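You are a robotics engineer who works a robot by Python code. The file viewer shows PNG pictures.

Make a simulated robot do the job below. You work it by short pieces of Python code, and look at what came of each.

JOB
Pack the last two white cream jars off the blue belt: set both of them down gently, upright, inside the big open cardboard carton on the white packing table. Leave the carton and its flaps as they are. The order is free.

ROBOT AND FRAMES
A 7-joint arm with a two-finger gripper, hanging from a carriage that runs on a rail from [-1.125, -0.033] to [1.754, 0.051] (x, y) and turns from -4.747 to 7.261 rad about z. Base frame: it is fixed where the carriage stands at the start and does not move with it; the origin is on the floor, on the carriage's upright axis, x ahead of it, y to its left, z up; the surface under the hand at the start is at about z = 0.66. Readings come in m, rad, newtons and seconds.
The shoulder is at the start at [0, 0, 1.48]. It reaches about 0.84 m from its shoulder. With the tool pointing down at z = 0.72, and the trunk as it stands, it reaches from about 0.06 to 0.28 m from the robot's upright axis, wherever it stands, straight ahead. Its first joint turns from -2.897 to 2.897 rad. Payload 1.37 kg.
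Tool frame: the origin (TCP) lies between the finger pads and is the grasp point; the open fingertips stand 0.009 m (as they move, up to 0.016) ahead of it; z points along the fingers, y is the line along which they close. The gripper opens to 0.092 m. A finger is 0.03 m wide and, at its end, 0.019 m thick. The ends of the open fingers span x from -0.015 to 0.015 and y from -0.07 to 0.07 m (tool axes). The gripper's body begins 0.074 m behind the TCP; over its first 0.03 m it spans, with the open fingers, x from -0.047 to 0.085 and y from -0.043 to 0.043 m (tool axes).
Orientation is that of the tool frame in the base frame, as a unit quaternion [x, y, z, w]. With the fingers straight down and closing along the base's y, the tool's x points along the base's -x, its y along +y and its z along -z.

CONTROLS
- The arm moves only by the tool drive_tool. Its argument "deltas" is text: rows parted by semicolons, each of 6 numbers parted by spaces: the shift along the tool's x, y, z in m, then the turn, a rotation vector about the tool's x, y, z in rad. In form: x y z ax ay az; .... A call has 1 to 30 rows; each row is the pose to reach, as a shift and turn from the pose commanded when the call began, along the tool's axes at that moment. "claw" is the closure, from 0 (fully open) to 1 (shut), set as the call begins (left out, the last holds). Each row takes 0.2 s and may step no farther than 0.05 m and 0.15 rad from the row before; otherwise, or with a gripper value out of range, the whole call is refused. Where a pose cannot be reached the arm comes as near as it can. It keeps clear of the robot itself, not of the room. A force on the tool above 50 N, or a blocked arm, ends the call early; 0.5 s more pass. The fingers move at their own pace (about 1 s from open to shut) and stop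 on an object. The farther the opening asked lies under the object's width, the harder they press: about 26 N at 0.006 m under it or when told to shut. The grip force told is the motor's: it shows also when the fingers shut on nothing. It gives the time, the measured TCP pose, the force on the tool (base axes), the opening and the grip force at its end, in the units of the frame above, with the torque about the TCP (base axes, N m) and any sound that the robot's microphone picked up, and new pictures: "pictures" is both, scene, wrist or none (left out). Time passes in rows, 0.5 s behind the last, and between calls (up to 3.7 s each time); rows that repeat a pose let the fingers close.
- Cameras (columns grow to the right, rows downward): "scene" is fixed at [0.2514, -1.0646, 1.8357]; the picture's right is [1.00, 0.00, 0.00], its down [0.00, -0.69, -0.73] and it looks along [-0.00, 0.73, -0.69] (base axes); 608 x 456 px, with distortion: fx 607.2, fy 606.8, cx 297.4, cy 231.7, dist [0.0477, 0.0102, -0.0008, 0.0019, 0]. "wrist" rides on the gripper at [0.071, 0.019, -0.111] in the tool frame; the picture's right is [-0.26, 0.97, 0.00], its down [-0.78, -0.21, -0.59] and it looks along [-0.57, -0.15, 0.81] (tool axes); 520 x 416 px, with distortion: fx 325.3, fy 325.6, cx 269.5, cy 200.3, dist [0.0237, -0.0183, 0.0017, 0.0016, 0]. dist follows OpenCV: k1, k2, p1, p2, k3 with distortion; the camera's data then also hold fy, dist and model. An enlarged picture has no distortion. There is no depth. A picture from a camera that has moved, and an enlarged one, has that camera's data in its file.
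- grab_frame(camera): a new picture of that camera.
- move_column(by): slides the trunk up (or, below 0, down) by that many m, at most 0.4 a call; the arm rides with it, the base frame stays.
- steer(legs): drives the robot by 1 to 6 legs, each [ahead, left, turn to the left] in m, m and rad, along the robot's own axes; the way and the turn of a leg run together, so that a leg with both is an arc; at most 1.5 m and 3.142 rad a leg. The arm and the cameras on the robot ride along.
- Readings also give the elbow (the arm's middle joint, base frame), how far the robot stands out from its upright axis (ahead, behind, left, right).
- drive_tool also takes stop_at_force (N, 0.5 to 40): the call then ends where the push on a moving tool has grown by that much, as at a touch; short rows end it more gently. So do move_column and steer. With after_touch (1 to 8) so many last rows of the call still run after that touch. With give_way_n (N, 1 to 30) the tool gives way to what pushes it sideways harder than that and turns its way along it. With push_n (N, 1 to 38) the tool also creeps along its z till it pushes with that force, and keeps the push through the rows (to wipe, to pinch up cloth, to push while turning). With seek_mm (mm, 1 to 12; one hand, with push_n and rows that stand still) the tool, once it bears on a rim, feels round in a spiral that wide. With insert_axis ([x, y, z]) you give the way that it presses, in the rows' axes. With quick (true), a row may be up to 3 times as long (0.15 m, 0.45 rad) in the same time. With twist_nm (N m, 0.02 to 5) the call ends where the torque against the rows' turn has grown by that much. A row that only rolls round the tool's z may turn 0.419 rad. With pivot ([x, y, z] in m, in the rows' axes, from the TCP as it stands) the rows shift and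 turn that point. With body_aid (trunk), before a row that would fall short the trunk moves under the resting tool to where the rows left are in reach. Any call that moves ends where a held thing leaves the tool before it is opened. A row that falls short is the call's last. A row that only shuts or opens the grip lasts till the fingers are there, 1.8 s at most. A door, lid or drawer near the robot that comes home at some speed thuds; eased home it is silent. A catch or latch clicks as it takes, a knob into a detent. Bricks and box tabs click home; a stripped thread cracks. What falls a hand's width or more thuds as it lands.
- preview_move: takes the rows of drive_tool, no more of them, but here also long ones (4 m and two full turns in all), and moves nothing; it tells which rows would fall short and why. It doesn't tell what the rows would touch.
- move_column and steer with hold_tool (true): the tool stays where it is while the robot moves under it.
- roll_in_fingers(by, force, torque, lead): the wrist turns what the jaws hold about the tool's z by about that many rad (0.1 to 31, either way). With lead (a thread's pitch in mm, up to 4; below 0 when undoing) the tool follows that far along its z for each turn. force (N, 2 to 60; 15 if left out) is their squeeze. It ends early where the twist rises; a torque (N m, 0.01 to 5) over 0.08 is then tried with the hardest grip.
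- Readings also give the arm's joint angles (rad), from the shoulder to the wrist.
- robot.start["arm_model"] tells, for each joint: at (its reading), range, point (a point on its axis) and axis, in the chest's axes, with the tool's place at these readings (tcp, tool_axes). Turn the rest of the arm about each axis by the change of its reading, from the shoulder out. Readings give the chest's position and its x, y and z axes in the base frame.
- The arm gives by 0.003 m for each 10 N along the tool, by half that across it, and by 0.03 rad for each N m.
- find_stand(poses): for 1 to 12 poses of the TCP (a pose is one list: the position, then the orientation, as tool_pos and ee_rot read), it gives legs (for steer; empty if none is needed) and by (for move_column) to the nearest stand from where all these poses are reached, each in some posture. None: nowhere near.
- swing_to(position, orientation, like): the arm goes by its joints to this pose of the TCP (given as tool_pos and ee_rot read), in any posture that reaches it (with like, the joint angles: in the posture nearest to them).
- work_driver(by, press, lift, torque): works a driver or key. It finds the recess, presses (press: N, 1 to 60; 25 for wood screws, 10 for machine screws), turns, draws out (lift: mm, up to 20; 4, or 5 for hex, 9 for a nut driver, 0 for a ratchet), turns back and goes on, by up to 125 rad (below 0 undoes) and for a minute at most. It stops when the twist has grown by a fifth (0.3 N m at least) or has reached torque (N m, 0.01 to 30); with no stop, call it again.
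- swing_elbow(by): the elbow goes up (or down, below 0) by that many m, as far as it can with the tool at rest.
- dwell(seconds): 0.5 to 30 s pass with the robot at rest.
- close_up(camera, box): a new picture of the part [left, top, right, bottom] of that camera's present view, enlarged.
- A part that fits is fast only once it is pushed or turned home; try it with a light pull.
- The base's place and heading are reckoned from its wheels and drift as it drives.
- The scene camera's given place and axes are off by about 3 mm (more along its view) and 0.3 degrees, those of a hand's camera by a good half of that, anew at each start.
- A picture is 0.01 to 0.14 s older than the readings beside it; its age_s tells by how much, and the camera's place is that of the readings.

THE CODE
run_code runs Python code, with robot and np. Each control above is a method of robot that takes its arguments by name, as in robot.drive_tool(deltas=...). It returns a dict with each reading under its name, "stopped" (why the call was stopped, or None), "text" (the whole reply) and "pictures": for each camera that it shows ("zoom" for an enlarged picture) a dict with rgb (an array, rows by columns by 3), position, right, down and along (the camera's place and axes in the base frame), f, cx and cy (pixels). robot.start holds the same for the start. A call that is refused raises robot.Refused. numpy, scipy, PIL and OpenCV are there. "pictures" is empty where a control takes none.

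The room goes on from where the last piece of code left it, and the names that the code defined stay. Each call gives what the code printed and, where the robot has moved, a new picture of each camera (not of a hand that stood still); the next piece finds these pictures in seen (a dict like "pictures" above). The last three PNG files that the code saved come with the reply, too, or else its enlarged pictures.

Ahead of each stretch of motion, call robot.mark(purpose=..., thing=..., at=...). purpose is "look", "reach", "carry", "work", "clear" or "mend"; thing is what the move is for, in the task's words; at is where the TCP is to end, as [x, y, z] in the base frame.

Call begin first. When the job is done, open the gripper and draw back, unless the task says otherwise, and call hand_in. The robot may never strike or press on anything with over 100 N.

Request:
begin()

```text
The code runs in /workdir/runs/start0.
time_s: 0.0
tool_pos: [0.4095, 0.2083, 1.091]
ee_rot: [0.0, 1.0, 0.0, -0.001]
force: [0.3, 0.0, 0.5]
torque: [0.02, -0.01, -0.02]
gripper_width: 0.0918
gripper_force: 0.1
joint angles: [-0.604, 0.339, 0.314, 1.326, 0.0, -1.979, 0.604]
elbow: [0.1442, 0.0989, 1.2269]
trunk travel left (down, up): [-0.519, 0.141]
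robot x, y, heading: [0.0001, -0.0048, -0.003]
stands out: [0.456, 0.094, 0.308, 0.094]
chest position: [0.0007, 0.0002, 1.4804]
chest axes: [[1.0, 0.0, 0.0], [0.0, 1.0, 0.0], [0.0, 0.0, 1.0]]
at 0 s; pictures: scene, wrist
```

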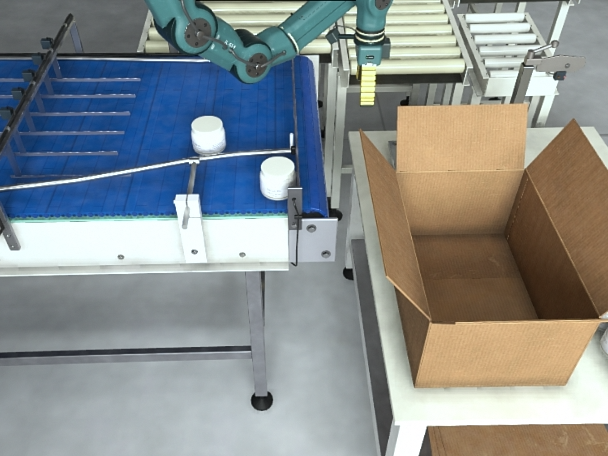

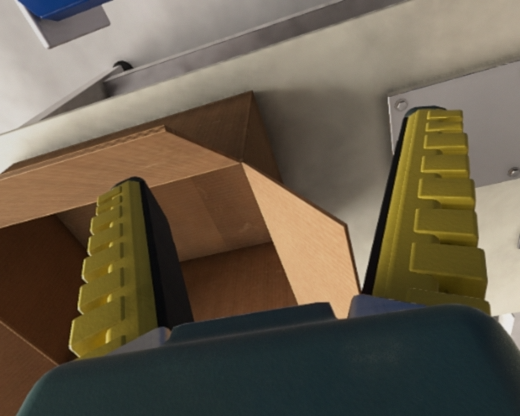

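```python
import numpy as np
from PIL import Image
st=robot.start
for k,v in st.items():
    if k not in('pictures','text'): print(k,v)
for c,p in st['pictures'].items():
    print(c,{k:v for k,v in p.items() if k!='rgb'})
z1=robot.close_up(camera='scene',box=[170,95,340,225])
z2=robot.close_up(camera='scene',box=[340,90,608,400])
z3=robot.close_up(camera='scene',box=[130,0,410,160])
for z in (z1,z2,z3):
    print({k:(v if k!='rgb' else v.shape) for k,v in z['pictures']['zoom'].items()})
print(z1['text'])
```

```text
stopped None
time_s 0.0
tool_pos [0.4095, 0.2083, 1.091]
ee_rot [0.0, 1.0, 0.0, -0.001]
force [0.3, 0.0, 0.5]
torque [0.02, -0.01, -0.02]
gripper_width 0.0918
gripper_force 0.1
joint angles [-0.604, 0.339, 0.314, 1.326, 0.0, -1.979, 0.604]
elbow [0.1442, 0.0989, 1.2269]
trunk travel left (down, up) [-0.519, 0.141]
robot x, y, heading [0.0001, -0.0048, -0.003]
stands out [0.456, 0.094, 0.308, 0.094]
chest position [0.0007, 0.0002, 1.4804]
chest axes [[1.0, 0.0, 0.0], [0.0, 1.0, 0.0], [0.0, 0.0, 1.0]]
arm_model {'at': [-0.60353, 0.33877, 0.31381, 1.32593, -0.00017, -1.97851, 0.60353], 'range': [[-2.86234, 2.86234], [-1.15192, 2.16421], [-0.45379, 1.65806], [0.03491, 2.56563], [-2.86234, 2.86234], [-2.00713, 2.00713], [-3.00197, 3.00197]], 'point': [[0.0, 0.0, 0.0983], [0.0, 0.0, 0.0], [0.0426, 0.0294, -0.147], [0.1435, 0.0989, -0.2496], [0.2254, 0.1554, -0.2448], [0.4094, 0.2089, -0.1662], [0.4094, 0.2089, -0.2362]], 'axis': [[0.0, 0.0, -1.0], [0.5676, -0.8233, 0.0], [0.5676, -0.8233, 0.0], [0.5676, -0.8233, 0.0], [0.7558, 0.5211, 0.3966], [0.5676, -0.8233, 0.0001], [0.0001, -0.0001, -1.0]], 'slides': [False, False, False, False, False, False, False], 'tcp': [0.4094, 0.2089, -0.3892], 'tool_axes': [[-1.0, 0.0001, -0.0001], [0.0001, 1.0, -0.0001], [0.0001, -0.0001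, -1.0]]}
scene {'position': array([ 0.2514, -1.0646,  1.8357]), 'right': array([1.    , 0.0017, 0.    ]), 'down': array([ 0.0012, -0.6864, -0.7273]), 'along': array([-0.0013,  0.7273, -0.6864]), 'f': 607.2, 'cx': 297.4, 'cy': 231.7, 'fy': 606.8, 'dist': array([ 0.0477,  0.0102, -0.0008,  0.0019,  0.    ]), 'model': 'radial', 'age_s': 0.081}
wrist {'position': array([0.3383, 0.2286, 1.1998]), 'right': array([2.613e-01, 9.653e-01, 9.000e-04]), 'down': array([ 0.7801, -0.2118,  0.5886]), 'along': array([ 0.5683, -0.1532, -0.8084]), 'f': 325.3, 'cx': 269.5, 'cy': 200.3, 'fy': 325.6, 'dist': array([ 0.0237, -0.0183,  0.0017,  0.0016,  0.    ]), 'model': 'radial', 'age_s': 0.046}
{'position': array([ 0.2514, -1.0646,  1.8357]), 'right': array([1.    , 0.0017, 0.    ]), 'down': array([ 0.0012, -0.6864, -0.7273]), 'along': array([-0.0013,  0.7273, -0.6864]), 'f': 2126.8, 'cx': 452.3, 'cy': 477.6, 'age_s': 0.081, 'rgb': (454, 608, 3)}
{'position': array([ 0.2514, -1.0646,  1.8357]), 'right': array([1.    , 0.0017, 0.    ]), 'down': array([ 0.0012, -0.6864, -0.7273]), 'along': array([-0.0013,  0.7273, -0.6864]), 'f': 892.5, 'cx': 155.9, 'cy': 207.6, 'age_s': 0.081, 'rgb': (454, 608, 3)}
{'position': array([ 0.2514, -1.0646,  1.8357]), 'right': array([1.    , 0.0017, 0.    ]), 'down': array([ 0.0012, -0.6864, -0.7273]), 'along': array([-0.0013,  0.7273, -0.6864]), 'f': 1322.6, 'cx': 363.6, 'cy': 500.5, 'age_s': 0.081, 'rgb': (454, 608, 3)}
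3.50 times; it has an f, cx and cy of its own
at 0 s; pictures: 002_zoom.png, 003_zoom.png, 004_zoom.png
```

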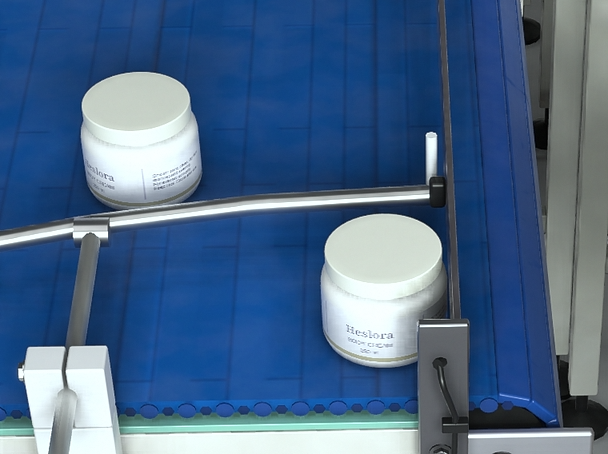

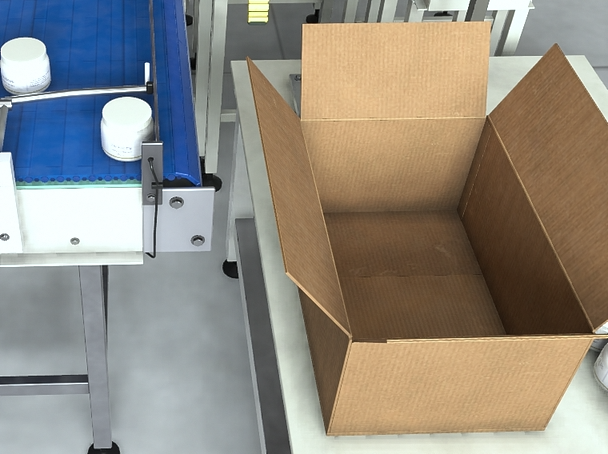

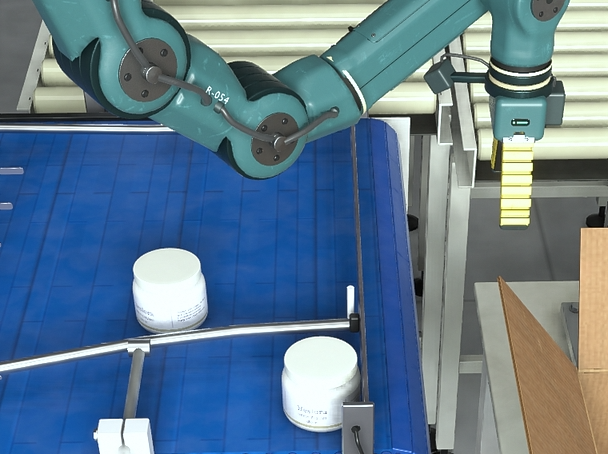

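```python
import cv2
def ray(p,u,v):
    if 'dist' in p and p.get('dist') is not None:
        K=np.array([[p['f'],0,p['cx']],[0,p.get('fy',p['f']),p['cy']],[0,0,1]])
        x,y=cv2.undistortPoints(np.array([[[u,v]]],float),K,np.array(p['dist']))[0,0]
    else:
        x,y=(u-p['cx'])/p['f'],(v-p['cy'])/p['f']
    d=np.array(p['along'])+x*np.array(p['right'])+y*np.array(p['down'])
    return np.array(p['position']),d/np.linalg.norm(d)
def atz(p,u,v,z):
    o,d=ray(p,u,v); return o+d*(z-o[2])/d[2]
def proj(p,X):
    X=np.atleast_2d(X)-np.array(p['position'])
    c=np.stack([X@p['right'],X@p['down'],X@p['along']],1)
    if 'dist' in p:
        K=np.array([[p['f'],0,p['cx']],[0,p.get('fy',p['f']),p['cy']],[0,0,1]])
        return cv2.projectPoints(c,np.zeros(3),np.zeros(3),K,np.array(p['dist']))[0][:,0]
    return np.stack([p['cx']+p['f']*c[:,0]/c[:,2],p['cy']+p['f']*c[:,1]/c[:,2]],1)
def tri(*obs):
    A=np.zeros((3,3));b=np.zeros(3);rs=[]
    for p,u,v in obs:
        o,d=ray(p,u,v);M=np.eye(3)-np.outer(d,d);A+=M;b+=M@o;rs.append((o,M))
    X=np.linalg.solve(A,b)
    return X,[round(float(np.linalg.norm(M@(X-o))),4) for o,M in rs]
S0=st['pictures']['scene'];W0=st['pictures']['wrist']
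Z1,Z2,Z3=[z['pictures']['zoom'] for z in (z1,z2,z3)]
ZA=robot.close_up(camera='scene',box=[158,98,258,173])['pictures']['zoom']
ZB=robot.close_up(camera='scene',box=[230,140,330,215])['pictures']['zoom']
ZW=robot.close_up(camera='wrist',box=[0,0,400,320])['pictures']['zoom']
for z in (ZA,ZB,ZW): print({k:(v if k!='rgb' else v.shape) for k,v in z.items()})
```

```text
{'position': array([ 0.2514, -1.0646,  1.8357]), 'right': array([1.    , 0.0017, 0.    ]), 'down': array([ 0.0012, -0.6864, -0.7273]), 'along': array([-0.0013,  0.7273, -0.6864]), 'f': 3685.7, 'cx': 845.7, 'cy': 810.0, 'age_s': 0.081, 'rgb': (454, 608, 3)}
{'position': array([ 0.2514, -1.0646,  1.8357]), 'right': array([1.    , 0.0017, 0.    ]), 'down': array([ 0.0012, -0.6864, -0.7273]), 'along': array([-0.0013,  0.7273, -0.6864]), 'f': 3681.7, 'cx': 409.4, 'cy': 555.4, 'age_s': 0.081, 'rgb': (454, 608, 3)}
{'position': array([0.3383, 0.2286, 1.1998]), 'right': array([2.613e-01, 9.653e-01, 9.000e-04]), 'down': array([ 0.7801, -0.2118,  0.5886]), 'along': array([ 0.5683, -0.1532, -0.8084]), 'f': 422.9, 'cx': 351.1, 'cy': 261.7, 'age_s': 0.046, 'rgb': (417, 520, 3)}
at 0 s; pictures: 005_zoom.png, 006_zoom.png, 007_zoom.png
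```

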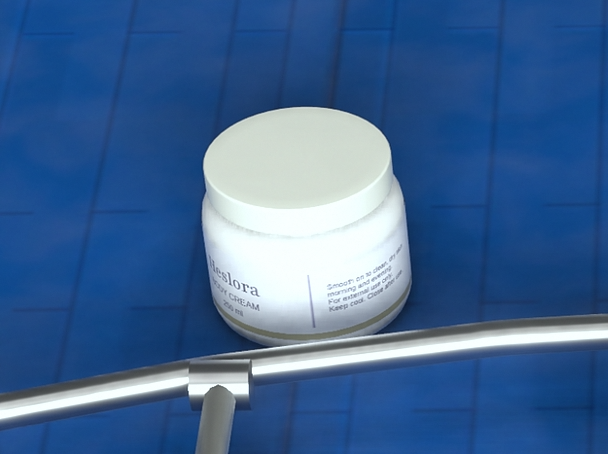

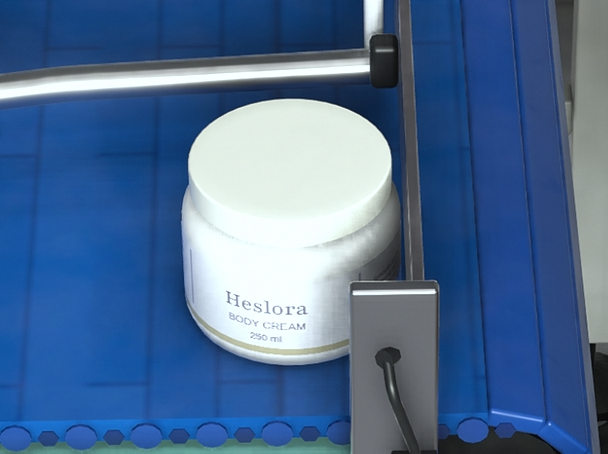

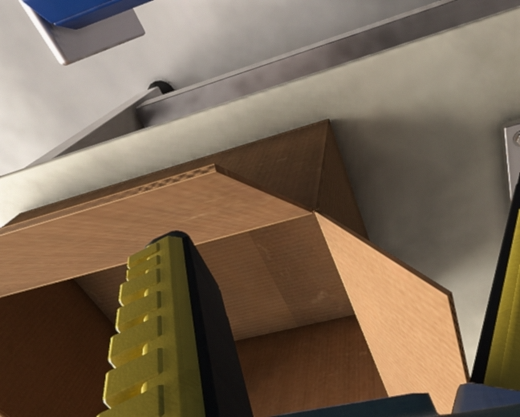

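```python
np.set_printoptions(precision=4,suppress=True)
print('top far-left',tri((Z2,302,121),(ZW,316,211)))
print('left flap far tip',tri((Z2,248,58),(ZW,216,166)))
print('far flap left tip',tri((Z2,303,23),(ZW,451,293)))
print('bottom far-left',atz(ZW,329,121,0.66))
print('plate',tri((Z2,212,188),(ZW,65,64)),tri((Z2,212,252),(ZW,145,35)))
for n,uv in dict(bnl=(327,434),bnr=(545,430),bfr=(459,210)).items(): print(n,atz(Z2,*uv,0.66))
for z in (0.86,0.88,0.9,0.92):
    print(z,[atz(Z2,*uv,z) for uv in [(302,121),(487,117),(595,335),(350,341)]])
for z in (0.8,0.85,0.9,0.95,1.0):
    a=atz(ZA,297.5,158,z);b=atz(ZB,289.5,161,z)
    print(z,a,188/ZA['f']*((a-ZA['position'])@ZA['along']),b,203/ZB['f']*((b-ZB['position'])@ZB['along']))
```

```text
top far-left (array([0.4997, 0.1552, 0.8892]), [0.0011, 0.0011])
left flap far tip (array([0.3974, 0.1503, 1.0215]), [0.0007, 0.0007])
far flap left tip (array([0.4954, 0.2426, 1.0282]), [0.0022, 0.0022])
bottom far-left [0.4969 0.157  0.66  ]
plate (array([0.3435, 0.0104, 0.865 ]), [0.003, 0.003]) (array([0.3475, 0.0093, 0.7164]), [0.0006, 0.0006])
bnl [ 0.5089 -0.3174  0.66  ]
bnr [ 0.8408 -0.3098  0.66  ]
bfr [0.8292 0.1754 0.66  ]
0.86 [array([0.5085, 0.1937, 0.86  ]), array([0.84  , 0.2058, 0.86  ]), array([ 0.8575, -0.2865,  0.86  ]), array([ 0.5169, -0.2976,  0.86  ])]
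0.88 [array([0.5032, 0.1679, 0.88  ]), array([0.828 , 0.1798, 0.88  ]), array([ 0.8451, -0.3025,  0.88  ]), array([ 0.5115, -0.3133,  0.88  ])]
0.9 [array([0.498 , 0.1421, 0.9   ]), array([0.8159, 0.1537, 0.9   ]), array([ 0.8326, -0.3184,  0.9   ]), array([ 0.506, -0.329,  0.9  ])]
0.92 [array([0.4927, 0.1163, 0.92  ]), array([0.8038, 0.1277, 0.92  ]), array([ 0.8202, -0.3344,  0.92  ]), array([ 0.5006, -0.3447,  0.92  ])]
0.8 [-0.0276  0.511   0.8   ] 0.09473104943471922 [0.1935 0.2984 0.8   ] 0.09385964209843588
0.85 [-0.0141  0.4349  0.85  ] 0.09015776327875133 [0.1963 0.2326 0.85  ] 0.08932842446309573
0.9 [-0.0007  0.3588  0.9   ] 0.08558447712278341 [0.1991 0.1668 0.9   ] 0.08479720682775557
0.95 [0.0128 0.2828 0.95  ] 0.08101119096681551 [0.2019 0.101  0.95  ] 0.08026598919241543
1.0 [0.0263 0.2067 1.    ] 0.0764379048108476 [0.2047 0.0352 1.    ] 0.07573477155707528
at 0 s; pictures: none, as the robot has not moved
```

```python
from scipy.spatial.transform import Rotation as Rot
from scipy.optimize import least_squares
am=st['arm_model']
def fk(q):
    R=np.eye(3);t=np.zeros(3);pts=[]
    for i in range(7):
        p=np.array(am['point'][i]);a=np.array(am['axis'][i]);a=a/np.linalg.norm(a)
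        pts.append(R@p+t)
        Ri=Rot.from_rotvec(a*(q[i]-am['at'][i])).as_matrix()
        t=R@(p-Ri@p)+t;R=R@Ri
    pts.append(R@np.array(am['tcp'])+t)
    return np.array(pts),R@np.array(am['tool_axes']).T
rg=np.array(am['range'])
def reach(r,dz):
    best=9
    for q0 in ([0,0.5,1.0,-1.5],[-0.8,1,1.5,-1.7]):
        def f(x):
            P,R=fk([0,x[0],x[1],x[2],0,x[3],0]);return np.r_[P[-1]-[r,0,dz],0.3*(R[:,2]-[0,0,-1])]
        s=least_squares(f,q0,bounds=(rg[[1,2,3,5],0],rg[[1,2,3,5],1]),max_nfev=40);best=min(best,np.linalg.norm(s.fun))
        if best<0.002:break
    return best<0.002
rs=np.arange(0.05,0.65,0.05)
print('     ',' '.join('%.2f'%r for r in rs))
for z in (1.2,1.16,1.13,1.1,1.05,0.96,0.85,0.74):
    print('%.2f '%z,' '.join('  X ' if reach(r,z-1.48) else '  . ' for r in rs))
# belt edge
for y in (0.01,0.02,0.03):
    o,d=ray(ZB,250,418);print(y,o+d*(y-o[1])/d[1])
print(robot.preview_move(deltas='0.2 -0.12 0 0 0 0; 0.2 -0.12 0.13 0 0 0; 0.2 -0.12 -0.05 0 0 0')['text'])
print(robot.find_stand(poses=[[0.203,0.08,0.96,0,1,0,0],[0.016,0.26,0.96,0,1,0,0],[0.67,0.0,0.74,0,1,0,0],[0.67,-0.14,0.74,0,1,0,0]])['text'])
```

```text
0.05 0.10 0.15 0.20 0.25 0.30 0.35 0.40 0.45 0.50 0.55 0.60
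1.20    .    .    .    .    .    .    .    .    .    .    .    . 
1.16    .    .    .    .    .    .    .    .    .    .    .    . 
1.13    .    .    .    .    .    .    .    .    .    .    .    . 
1.10    .    .    .    .    .    .    .    .    .    .    .    . 
1.05    .    .    .    .    .    .    .    .    .    .    .    . 
0.96    .    .    .    .    .    .    .    .    .    .    .    . 
0.85    .    .    .    .    .    .    .    .    .    .    .    . 
0.74    .    .    .    .    .    .    .    .    .    .    .    . 
0.01 [0.1877 0.01   0.8947]
0.02 [0.1871 0.02   0.8859]
0.03 [0.1865 0.03   0.8772]
every row is in reach
legs: None
by: None
at 0 s; pictures: scene, wrist
```

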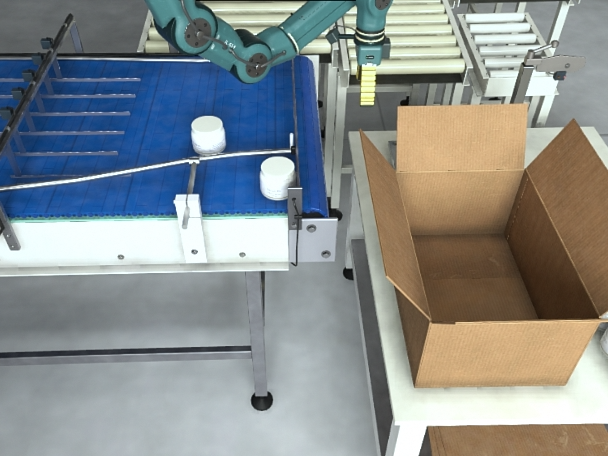

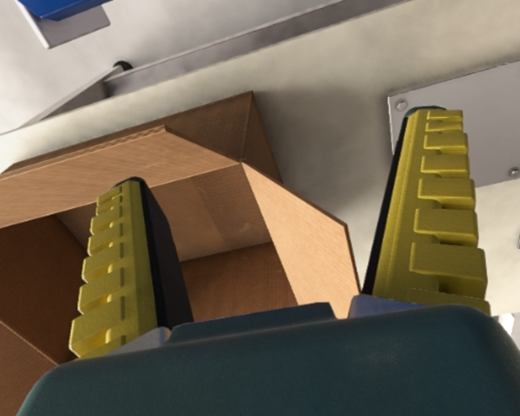

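```python
def ik(T,c=(0,0,1.48),q0=None):
    best=None
    T=np.array(T)-np.array(c)
    for g in ([0,0.5,1.0,-1.5],[-0.8,1,1.5,-1.7]):
        def f(x):
            P,R=fk([0,x[0],x[1],x[2],0,x[3],0]);return np.r_[np.hypot(*P[-1][:2])-np.hypot(*T[:2]),P[-1][2]-T[2],0.3*(R[:,2]-[0,0,-1])]
        s=least_squares(f,g,bounds=(rg[[1,2,3,5],0],rg[[1,2,3,5],1]),max_nfev=40)
        if np.linalg.norm(s.fun)<0.002:return s.x
rs=np.arange(0.1,0.65,0.05)
print('     ',' '.join('%.2f'%r for r in rs))
for z in (1.2,1.16,1.13,1.1,1.05,0.96,0.85,0.74):
    print('%.2f '%z,' '.join('  X ' if ik([r,0,z]) is not None else '  . ' for r in rs))
q=[0,1,0,0]
for ps in ([[0.203,0.08,0.96],[0.64,0.03,0.74],[0.64,0.03,1.14]],[[0.016,0.26,0.96],[0.64,0.03,0.74]],[[0.67,0.0,0.74],[0.67,-0.14,0.74],[0.67,0,1.14]]):
    print(robot.find_stand(poses=[p+q for p in ps])['text'])
r=robot.preview_move(deltas='0.2 -0.12 0 0 0 0; 0.2 -0.12 0.13 0 0 0; 0.2 -0.12 -0.1 0 0 0');print({k:v for k,v in r.items() if k!='pictures'})
```

```text
0.10 0.15 0.20 0.25 0.30 0.35 0.40 0.45 0.50 0.55 0.60
1.20    .    .    .    .    .    .    X    X    X    X    X 
1.16    .    .    .    X    X    X    X    X    X    X    X 
1.13    X    .    X    X    X    X    X    X    X    X    X 
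1.10    X    X    X    X    X    X    X    X    X    X    . 
1.05    X    X    X    X    X    X    X    X    X    X    . 
0.96    X    X    X    X    X    X    X    X    X    .    . 
0.85    X    X    X    X    X    X    X    X    .    .    . 
0.74    X    X    X    X    X    .    .    .    .    .    . 
legs: None
by: None
legs: [[0.2577, 0.0076, 0.0]]
by: -0.2
legs: None
by: None
{'stopped': None, 'text': 'would fall short: row 3 (row 3: joint 2, 6 at its end (1 is at the shoulder); short by 0.041 m and 0.0 rad; the last pose is in reach with the trunk moved by 0.05 m; with body_aid the robot looks for a place from which the rows are in reach)', 'would fall short': 'row 3 (row 3: joint 2, 6 at its end (1 is at the shoulder); short by 0.041 m and 0.0 rad; the last pose is in reach with the trunk moved by 0.05 m; with body_aid the robot looks for a place from which the rows are in reach)'}
at 0 s; pictures: scene, wrist
```

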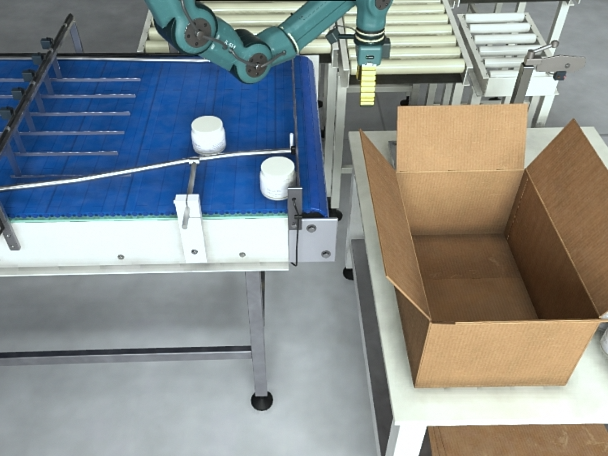

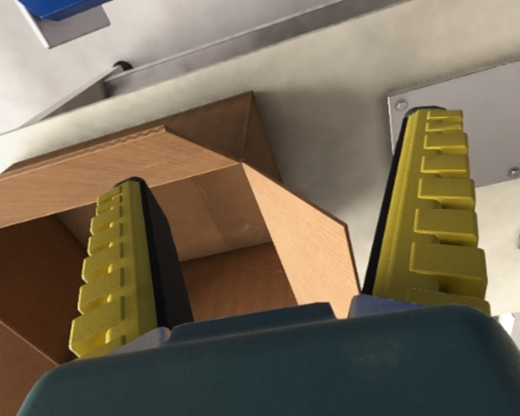

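```python
from scipy.interpolate import splprep,splev
last={'r':st}
def down(yaw=0.0): return Rot.from_euler('z',yaw)*Rot.from_quat([0,1,0,0])
def show(r):
    print({k:r.get(k) for k in ('stopped','time_s','tool_pos','ee_rot','force','torque','gripper_width','gripper_force','joint angles','elbow','chest position','robot x, y, heading')})
    for l in r['text'].splitlines():
        if 'sound' in l or 'heard' in l: print(l)
def rows(pts,yaw=0.0,vmax=0.04,blend=0.05,hold=0,nmin=3):
    p0=np.array(last['r']['tool_pos']);R0=Rot.from_quat(last['r']['ee_rot'])
    P=[p0]+[np.array(p,float) for p in pts]
    path=[P[0]]
    for i in range(1,len(P)-1):
        a,b,c=P[i-1:i+2];la,lc=np.linalg.norm(a-b),np.linalg.norm(c-b)
        d=min(blend,la*0.5,lc*0.5);s=b+(a-b)/la*d;e=b+(c-b)/lc*d
        for t in np.linspace(0,1,12):path.append((1-t)**2*s+2*t*(1-t)*b+t*t*e)
    path.append(P[-1]);path=np.array(path)
    L=np.r_[0,np.cumsum(np.linalg.norm(np.diff(path,axis=0),axis=1))]
    rv=(R0.inv()*down(yaw)).as_rotvec() if yaw is not None else np.zeros(3)
    n=int(max(nmin,np.ceil(1.5*L[-1]/vmax),np.ceil(1.5*np.linalg.norm(rv)/0.13)))
    t=np.arange(1,n+1)/n;s=3*t**2-2*t**3
    out=[]
    for si in s:
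        p=np.array([np.interp(si*L[-1],L,path[:,k]) for k in range(3)])
        out.append(np.r_[R0.inv().apply(p-p0),rv*si])
    out+= [out[-1]]*hold
    return '; '.join(' '.join('%.5f'%x for x in o) for o in out)
def go(pts,yaw=0.0,vmax=0.04,blend=0.05,hold=0,nmin=3,**kw):
    d=rows(pts,yaw,vmax,blend,hold,nmin)
    pv=robot.preview_move(deltas=d)['text']
    if 'every row is in reach' not in pv: raise RuntimeError(pv)
    r=robot.drive_tool(deltas=d,**kw);last['r']=r;show(r);return r
robot.mark(purpose='reach',thing='white cream jar at the end of the belt',at=[0.2025,0.088,1.05])
r=go([[0.2025,0.088,1.085],[0.2025,0.088,1.05]])
```

```text
{'stopped': None, 'time_s': 2.8, 'tool_pos': [0.2044, 0.0884, 1.0495], 'ee_rot': [0.0, 1.0, 0.0, -0.001], 'force': [-0.4, -0.1, 0.4], 'torque': [0.01, 0.02, 0.0], 'gripper_width': 0.0918, 'gripper_force': 0.1, 'joint angles': [-0.684, -0.815, 0.841, 1.85, 0.0, -1.876, 0.684], 'elbow': [-0.0564, -0.0485, 1.2185], 'chest position': [0.0006, 0.0001, 1.4804], 'robot x, y, heading': [0.0001, -0.0048, -0.003]}
at 3 s; pictures: scene, wrist
```

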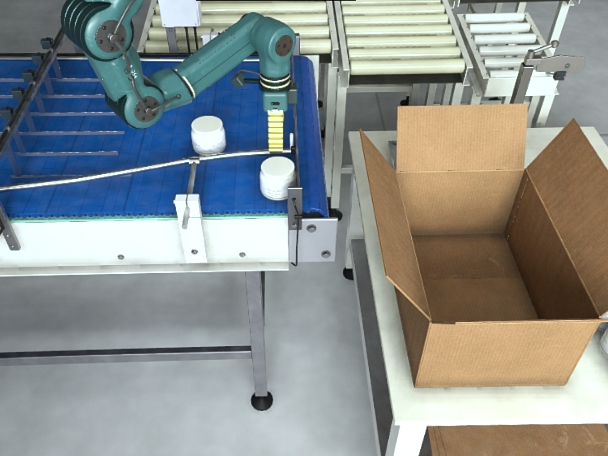

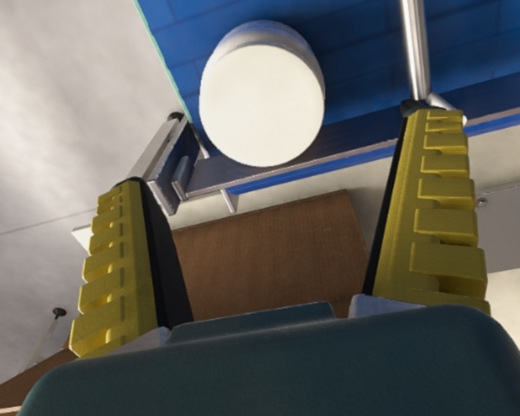

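```python
W1=seen['wrist'];print({k:v for k,v in W1.items() if k!='rgb'})
ZW1=robot.close_up(camera='wrist',box=[150,5,370,181])['pictures']['zoom']
print({k:v for k,v in ZW1.items() if k!='rgb'})
def circ(c,rad,n=720):
    a=np.linspace(0,2*np.pi,n,endpoint=False);return np.c_[c[0]+rad*np.cos(a),c[1]+rad*np.sin(a),np.full(n,c[2])]
def fitc(obs,x0):
    def f(x):
        return [np.linalg.norm(atz(p,u,v,x[2])[:2]-x[:2])-x[3] for p,pts in obs for u,v in pts]
    s=least_squares(f,x0,loss='soft_l1',f_scale=0.0005,x_scale=0.01);return s.x,np.std(s.fun)
x,e=fitc([(ZB,[(188,160),(392,162),(290,99),(290,224)]),(W1,[(199,104),(325,105),(262,44),(262,166)])],[0.2,0.09,0.96,0.04]);print(x,e)
def edges(p,x,w=5):
    g=cv2.GaussianBlur(p['rgb'].astype(np.float32),(0,0),0.8)[:,:,0]
    from scipy.ndimage import map_coordinates
    c=proj(p,x[:3])[0];out=[]
    for q in proj(p,circ(x,x[3],48)):
        n=(q-c)/np.linalg.norm(q-c);t=np.linspace(-w,w,41);pp=q+t[:,None]*n
        v=map_coordinates(g,[pp[:,1],pp[:,0]],order=3,mode='nearest');k=np.argmax(np.abs(np.gradient(v)));out.append(pp[k])
    return out
def draw(p,cs,name,pts=(),s=2):
    im=cv2.resize(np.ascontiguousarray(p['rgb']),None,fx=s,fy=s,interpolation=cv2.INTER_CUBIC)
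    for c in cs:
        for q in proj(p,circ(c,c[3],90)):cv2.circle(im,tuple(int(round((v+.5)*s-.5)) for v in q),1,(255,0,0),-1)
    for q in pts:cv2.circle(im,tuple(int(round((v+.5)*s-.5)) for v in q),2,(0,200,0),-1)
    Image.fromarray(im).save(name)
eb,ew=edges(ZB,x,3),edges(ZW1,x,6)
xB,e=fitc([(ZB,eb),(ZW1,ew)],x);print(xB,e)
draw(ZB,[xB],'a.png',eb);draw(ZW1,[xB],'b.png',ew)
```

```text
{'position': array([0.1323, 0.1081, 1.1581]), 'right': array([ 0.2641,  0.9645, -0.0008]), 'down': array([ 0.7794, -0.213 ,  0.5893]), 'along': array([ 0.5682, -0.1562, -0.8079]), 'f': 325.3, 'cx': 269.5, 'cy': 200.3, 'fy': 325.6, 'dist': array([ 0.0237, -0.0183,  0.0017,  0.0016,  0.    ]), 'model': 'radial', 'age_s': 0.022}
{'position': array([0.1323, 0.1081, 1.1581]), 'right': array([ 0.2641,  0.9645, -0.0008]), 'down': array([ 0.7794, -0.213 ,  0.5893]), 'along': array([ 0.5682, -0.1562, -0.8079]), 'f': 770.6, 'cx': 282.7, 'cy': 461.9, 'age_s': 0.022}
[0.2029 0.084  0.963  0.0392] 0.0007078131085195888
[0.2025 0.0838 0.9643 0.0388] 0.0008017752443021474
at 3 s; pictures: a.png, b.png
```

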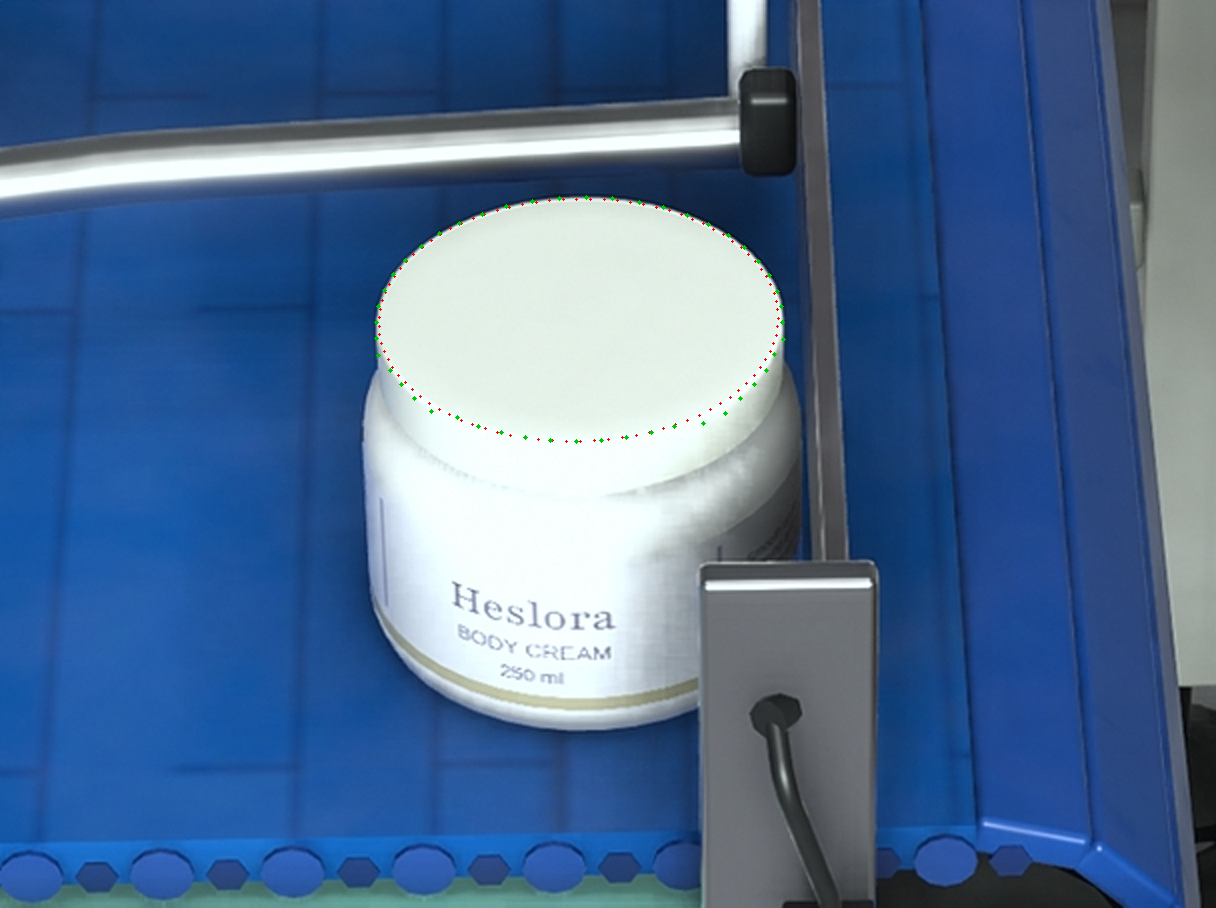

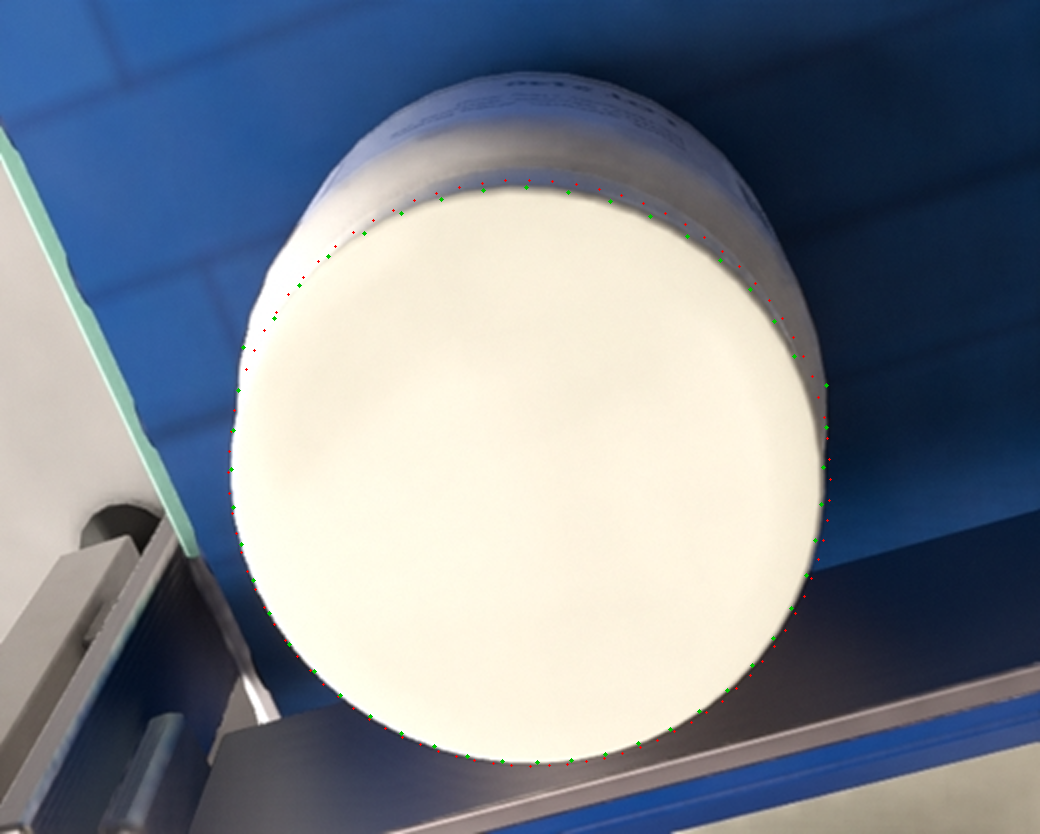

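```python
print('bracket',tri((ZB,351,283),(W1,152,178)),tri((ZB,437,283),(W1,172,213)))
print('rail end',tri((ZB,384,60),(W1,418,105)))
ew2=np.array(ew);eb2=np.array(eb)
eb2=eb2[eb2[:,1]<170]
ew2=ew2[~((ew2[:,0]<130)&(ew2[:,1]<225))&~((ew2[:,0]>400)&(ew2[:,1]<225))]
def fitz(p,pts,z):
    P=np.array([atz(p,u,v,z)[:2] for u,v in pts]);s=least_squares(lambda x:np.linalg.norm(P-x[:2],axis=1)-x[2],np.r_[P.mean(0),0.04]);return s.x,round(np.std(s.fun),5)
for z in (0.957,0.96,0.963,0.966):print(z,fitz(ZB,eb2,z),fitz(ZW1,ew2,z))
ZF=robot.close_up(camera='wrist',box=[60,20,500,372])['pictures']['zoom']
Rt=Rot.from_quat(r['ee_rot']);pt=np.array(r['tool_pos'])
pts=[pt+Rt.apply([sx*0.015,sy*0.0459,zz]) for sx in(-1,0,1) for sy in(-1,1) for zz in (0.009,0,-0.01,-0.02,-0.03,-0.04,-0.05)]
draw(ZF,[],'a.png',proj(ZF,np.array(pts)))
c=fitz(ZB,eb2,0.962)[0]
draw(ZB,[[c[0],c[1],0.962,c[2]],[c[0],c[1],0.948,c[2]],[c[0],c[1],0.938,0.0425],[c[0],c[1],0.897,0.0425],[c[0],c[1],0.89,0.039]],'b.png')
```

```text
bracket (array([ 0.2267, -0.0005,  0.9699]), [0.0012, 0.0012]) (array([ 0.2585, -0.0006,  0.9697]), [0.0014, 0.0014])
rail end (array([0.2377, 0.1863, 0.9366]), [0.0012, 0.0012])
0.957 (array([0.2022, 0.093 , 0.0399]), np.float64(0.00016)) (array([0.2052, 0.0826, 0.0396]), np.float64(9e-05))
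0.96 (array([0.2024, 0.0891, 0.0398]), np.float64(0.00016)) (array([0.2041, 0.0829, 0.039 ]), np.float64(9e-05))
0.963 (array([0.2025, 0.0851, 0.0396]), np.float64(0.00016)) (array([0.203 , 0.0833, 0.0385]), np.float64(8e-05))
0.966 (array([0.2027, 0.0811, 0.0395]), np.float64(0.00016)) (array([0.2019, 0.0837, 0.0379]), np.float64(8e-05))
at 3 s; pictures: a.png, b.png
```

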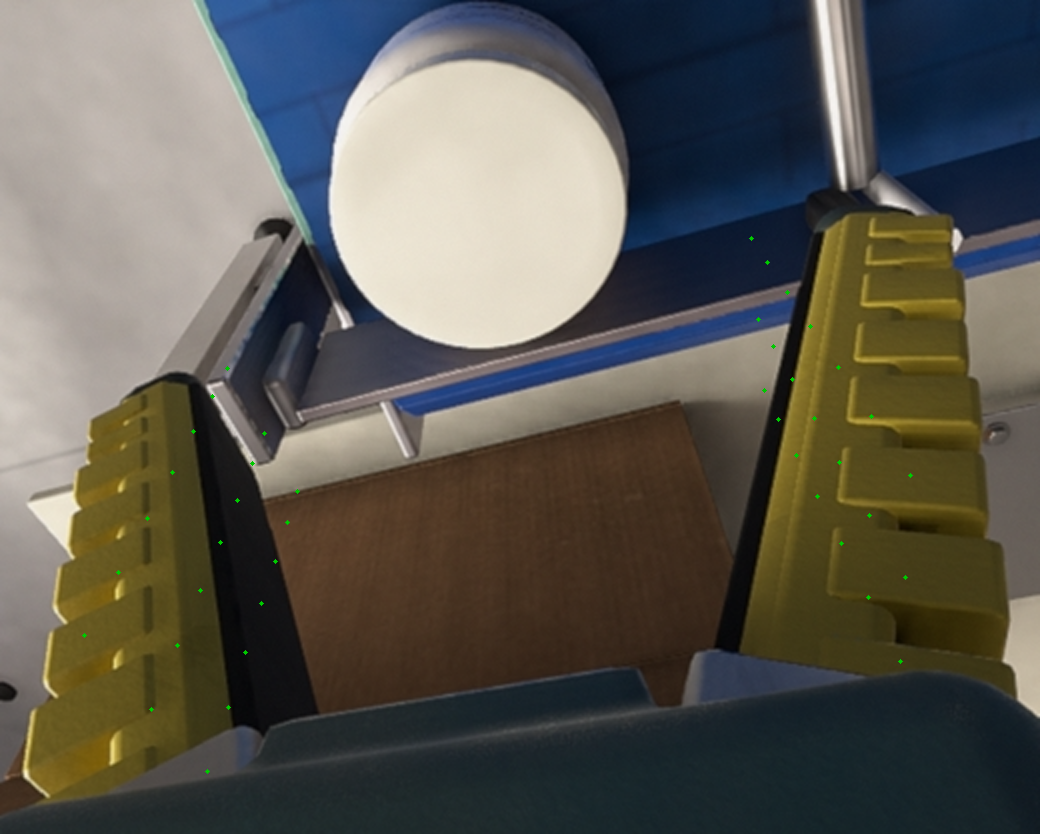

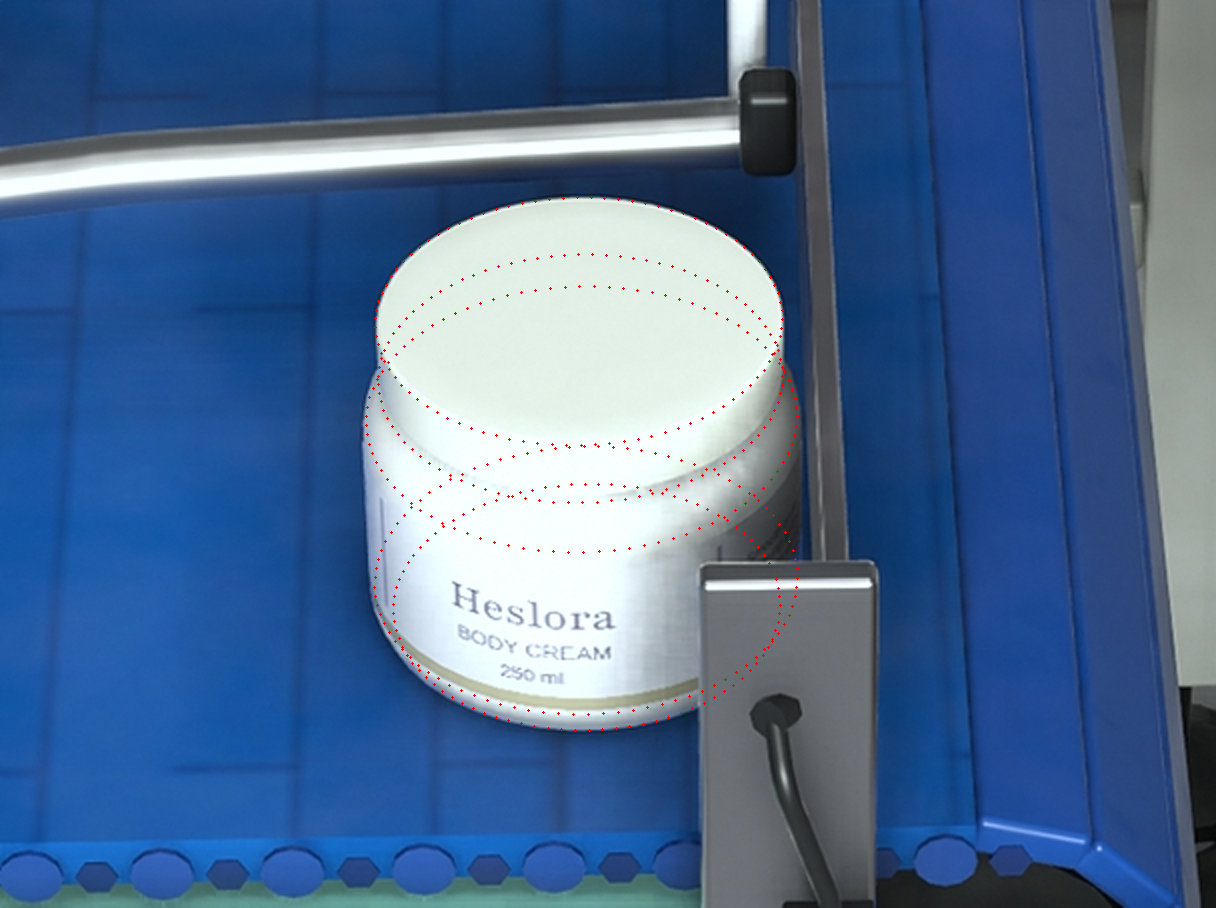

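```python
def f(x):
    a=proj(ZF,np.array([pt+Rt.apply([x[0],x[3]-x[1],x[2]]),pt+Rt.apply([x[0],x[3]+x[1],x[2]])]))
    return np.r_[a[0]-[94,189],a[1]-[407,117],(x[2]-0.007)*300]
print(least_squares(f,[0.01,0.046,0.009,0]).x)
robot.mark(purpose='reach',thing='white cream jar at the end of the belt',at=[0.204,0.083,0.922])
r=go([[0.204,0.083,1.0],[0.204,0.083,0.968]],yaw=-0.12,vmax=0.025)
W2=r['pictures'].get('wrist')
```

```text
[0.0148 0.0538 0.007  0.0011]
{'stopped': None, 'time_s': 4.2, 'tool_pos': [0.2031, 0.0812, 0.9674], 'ee_rot': [0.058, 0.998, -0.002, 0.003], 'force': [-0.2, 0.3, -1.1], 'torque': [0.01, 0.04, 0.01], 'gripper_width': 0.0918, 'gripper_force': 0.0, 'joint angles': [-0.667, -0.761, 0.696, 1.689, -0.007, -1.623, 0.782], 'elbow': [-0.0674, -0.0482, 1.2073], 'chest position': [0.0007, 0.0002, 1.4804], 'robot x, y, heading': [0.0001, -0.0048, -0.003]}
at 4 s; pictures: scene, wrist
```

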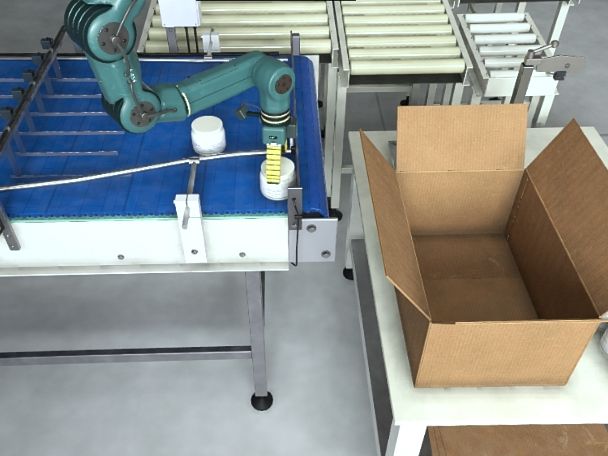

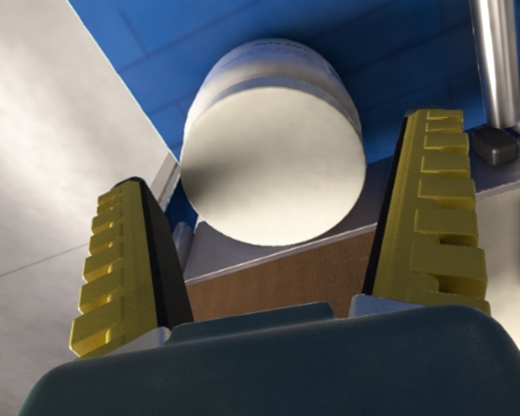

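```python
W2=seen['wrist']
x,e=fitc([(ZW1,ew2),(W2,[(180,165),(366,168),(272,86),(275,246)])],[0.204,0.083,0.96,0.039]);print(x,e)
e2=edges(W2,x,3)
xB,e=fitc([(ZW1,ew2),(W2,e2)],x);print(xB,e)
draw(W2,[xB],'a.png',e2)
g=robot.grab_frame(camera='wrist');print(g['text'],W2['position'])
# jar A from the scene camera, with the offset found on jar B
xa,_=fitc([(ZA,[(203,158),(392,158),(297,107),(297,209)])],[0.016,0.26,0.962,0.039])
c=fitz(ZA,[(203,160),(392,156),(297,107),(297,209)],0.9643)[0]
ea=np.array(edges(ZA,np.array([c[0],c[1],0.9643,c[2]]),3));ea=ea[ea[:,1]<165];print(fitz(ZA,ea,0.9643),fitz(ZB,eb2,0.9643))
```

```text
[0.2032 0.0833 0.9625 0.0385] 0.00019991394782854926
[0.2037 0.0832 0.9616 0.0385] 0.00031001031774875075
taken [0.1349 0.1099 1.0763]
(array([0.0163, 0.2611, 0.0397]), np.float64(0.00031)) (array([0.2026, 0.0834, 0.0396]), np.float64(0.00016))
at 4 s; pictures: a.png
```

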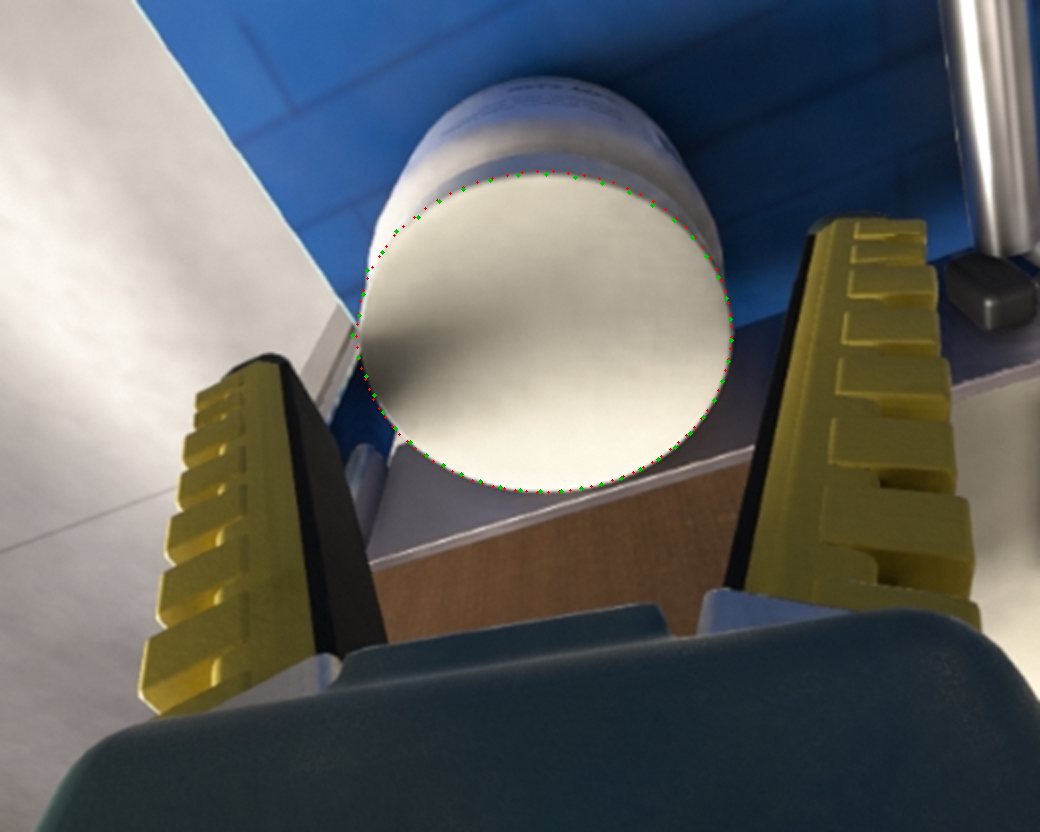

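```python
Rt=Rot.from_quat(r['ee_rot']);pt=np.array(r['tool_pos'])
for uv in [(404,118),(392,170),(378,232),(364,292),(145,182),(152,230),(160,285),(166,325)]:
    o,d=ray(W2,*uv);o=Rt.inv().apply(o-pt);d=Rt.inv().apply(d)
    print(uv,o+d*(0.0148-o[0])/d[0])
```

```text
(404, 118) [0.0148 0.0547 0.0013]
(392, 170) [ 0.0148  0.0416 -0.0288]
(378, 232) [ 0.0148  0.0314 -0.0524]
(364, 292) [ 0.0148  0.0245 -0.068 ]
(145, 182) [ 0.0148 -0.0464  0.0004]
(152, 230) [ 0.0148 -0.0327 -0.0326]
(160, 285) [ 0.0148 -0.023  -0.0561]
(166, 325) [ 0.0148 -0.018  -0.068 ]
at 4 s; pictures: none, as the robot has not moved
```

```python
robot.mark(purpose='reach',thing='white cream jar at the end of the belt',at=[0.2033,0.0815,0.955])
r=go([[0.2033,0.0815,0.955]],yaw=-0.12,vmax=0.01)
r=robot.drive_tool(deltas='0 0 0 0 0 0',claw=1.0);last['r']=r;show(r);print(r['text'])
z=robot.close_up(camera='scene',box=[215,120,345,218])
```

```text
{'stopped': None, 'time_s': 5.3, 'tool_pos': [0.2021, 0.0829, 0.9551], 'ee_rot': [0.06, 0.998, 0.001, -0.002], 'force': [0.6, -0.5, -0.4], 'torque': [-0.02, -0.01, 0.01], 'gripper_width': 0.0918, 'gripper_force': 0.1, 'joint angles': [-0.663, -0.745, 0.677, 1.66, 0.002, -1.592, 0.785], 'elbow': [-0.0618, -0.051, 1.2073], 'chest position': [0.0007, 0.0002, 1.4804], 'robot x, y, heading': [0.0001, -0.0048, -0.003]}
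{'stopped': None, 'time_s': 7.0, 'tool_pos': [0.2033, 0.0828, 0.9561], 'ee_rot': [0.06, 0.998, 0.0, -0.003], 'force': [0.8, 0.1, 0.8], 'torque': [-0.03, -0.01, 0.01], 'gripper_width': 0.0795, 'gripper_force': 23.0, 'joint angles': [-0.665, -0.744, 0.677, 1.658, 0.003, -1.597, 0.785], 'elbow': [-0.0629, -0.048, 1.2079], 'chest position': [0.0006, 0.0002, 1.4804], 'robot x, y, heading': [0.0001, -0.0048, -0.003]}
time_s: 7.0
tool_pos: [0.2033, 0.0828, 0.9561]
ee_rot: [0.06, 0.998, 0.0, -0.003]
force: [0.8, 0.1, 0.8]
mean force: [-0.15, 0.17, -0.35]
torque: [-0.03, -0.01, 0.01]
gripper_width: 0.0795
gripper_force: 23.0
joint angles: [-0.665, -0.744, 0.677, 1.658, 0.003, -1.597, 0.785]
elbow: [-0.0629, -0.048, 1.2079]
joints allow a turn about the tool's z of: [2.094, -3.665]
trunk travel left (down, up): [-0.519, 0.141]
robot x, y, heading: [0.0001, -0.0048, -0.003]
stands out: [0.33, 0.167, 0.174, 0.146]
chest position: [0.0006, 0.0002, 1.4804]
chest axes: [[1.0, 0.0, -0.0001], [0.0, 1.0, 0.0], [0.0001, 0.0, 1.0]]
at 7 s; pictures: scene, wrist, 028_zoom.png
```

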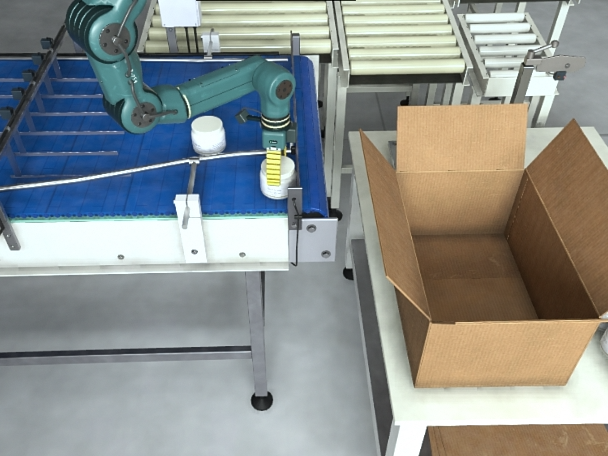

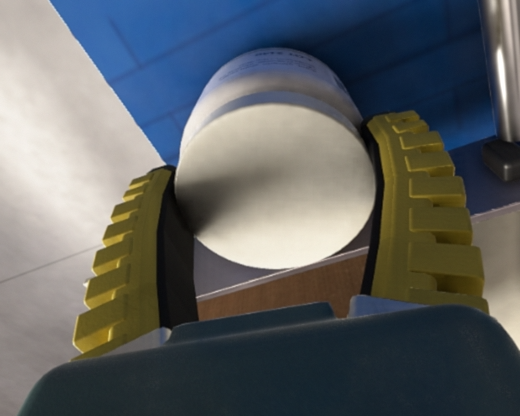

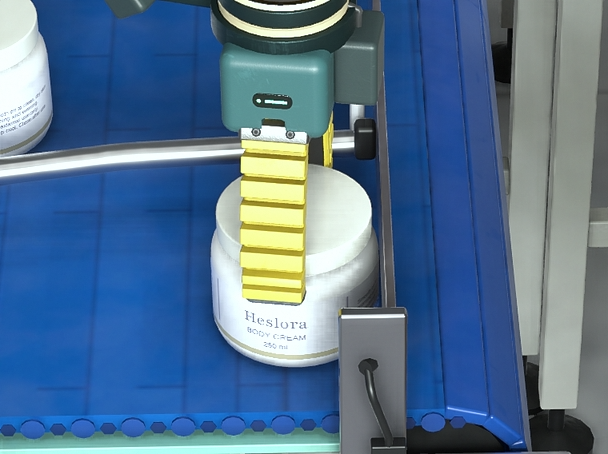

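```python
def lid_in_tool(W,r,guess=(0,0,-0.0055)):
    Rt=Rot.from_quat(r['ee_rot']);pt=np.array(r['tool_pos'])
    x=np.r_[pt+Rt.apply(guess),0.0385]
    for w in (6,3):
        e=edges(W,x,w)
        s=least_squares(lambda c:[np.linalg.norm(atz(W,u,v,c[2])[:2]-c[:2])-0.0385 for u,v in e],x[:3],loss='soft_l1',f_scale=0.0003,x_scale=0.01);x[:3]=s.x
    return Rt.inv().apply(x[:3]-pt),x[:3],np.std(s.fun)
print(lid_in_tool(seen['wrist'],r))
robot.mark(purpose='carry',thing='white cream jar',at=[0.67,0.01,0.735])
r=go([[0.201,0.082,0.985]],yaw=-0.12,vmax=0.015)
print(lid_in_tool(robot.grab_frame(camera='wrist')['pictures']['wrist'],r))
```

```text
(array([-0.0008,  0.0023, -0.0072]), array([0.2045, 0.085 , 0.9632]), np.float64(0.0004136121031801946))
{'stopped': 'stopped in row 3: the held thing left the tool; the commanded pose is now the measured one', 'time_s': 8.8, 'tool_pos': [0.2009, 0.0824, 0.985], 'ee_rot': [0.06, 0.998, 0.002, 0.003], 'force': [0.2, 0.0, -0.5], 'torque': [0.0, 0.0, 0.0], 'gripper_width': 0.0269, 'gripper_force': 3.3, 'joint angles': [-0.67, -0.792, 0.726, 1.744, 0.0, -1.67, 0.791], 'elbow': [-0.0659, -0.0528, 1.2119], 'chest position': [0.0007, 0.0002, 1.4804], 'robot x, y, heading': [0.0001, -0.0048, -0.003]}
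(array([ 0.0004,  0.0002, -0.0054]), array([0.2004, 0.0826, 0.9904]), np.float64(0.0009253589830451827))
at 9 s; pictures: scene, wrist
```

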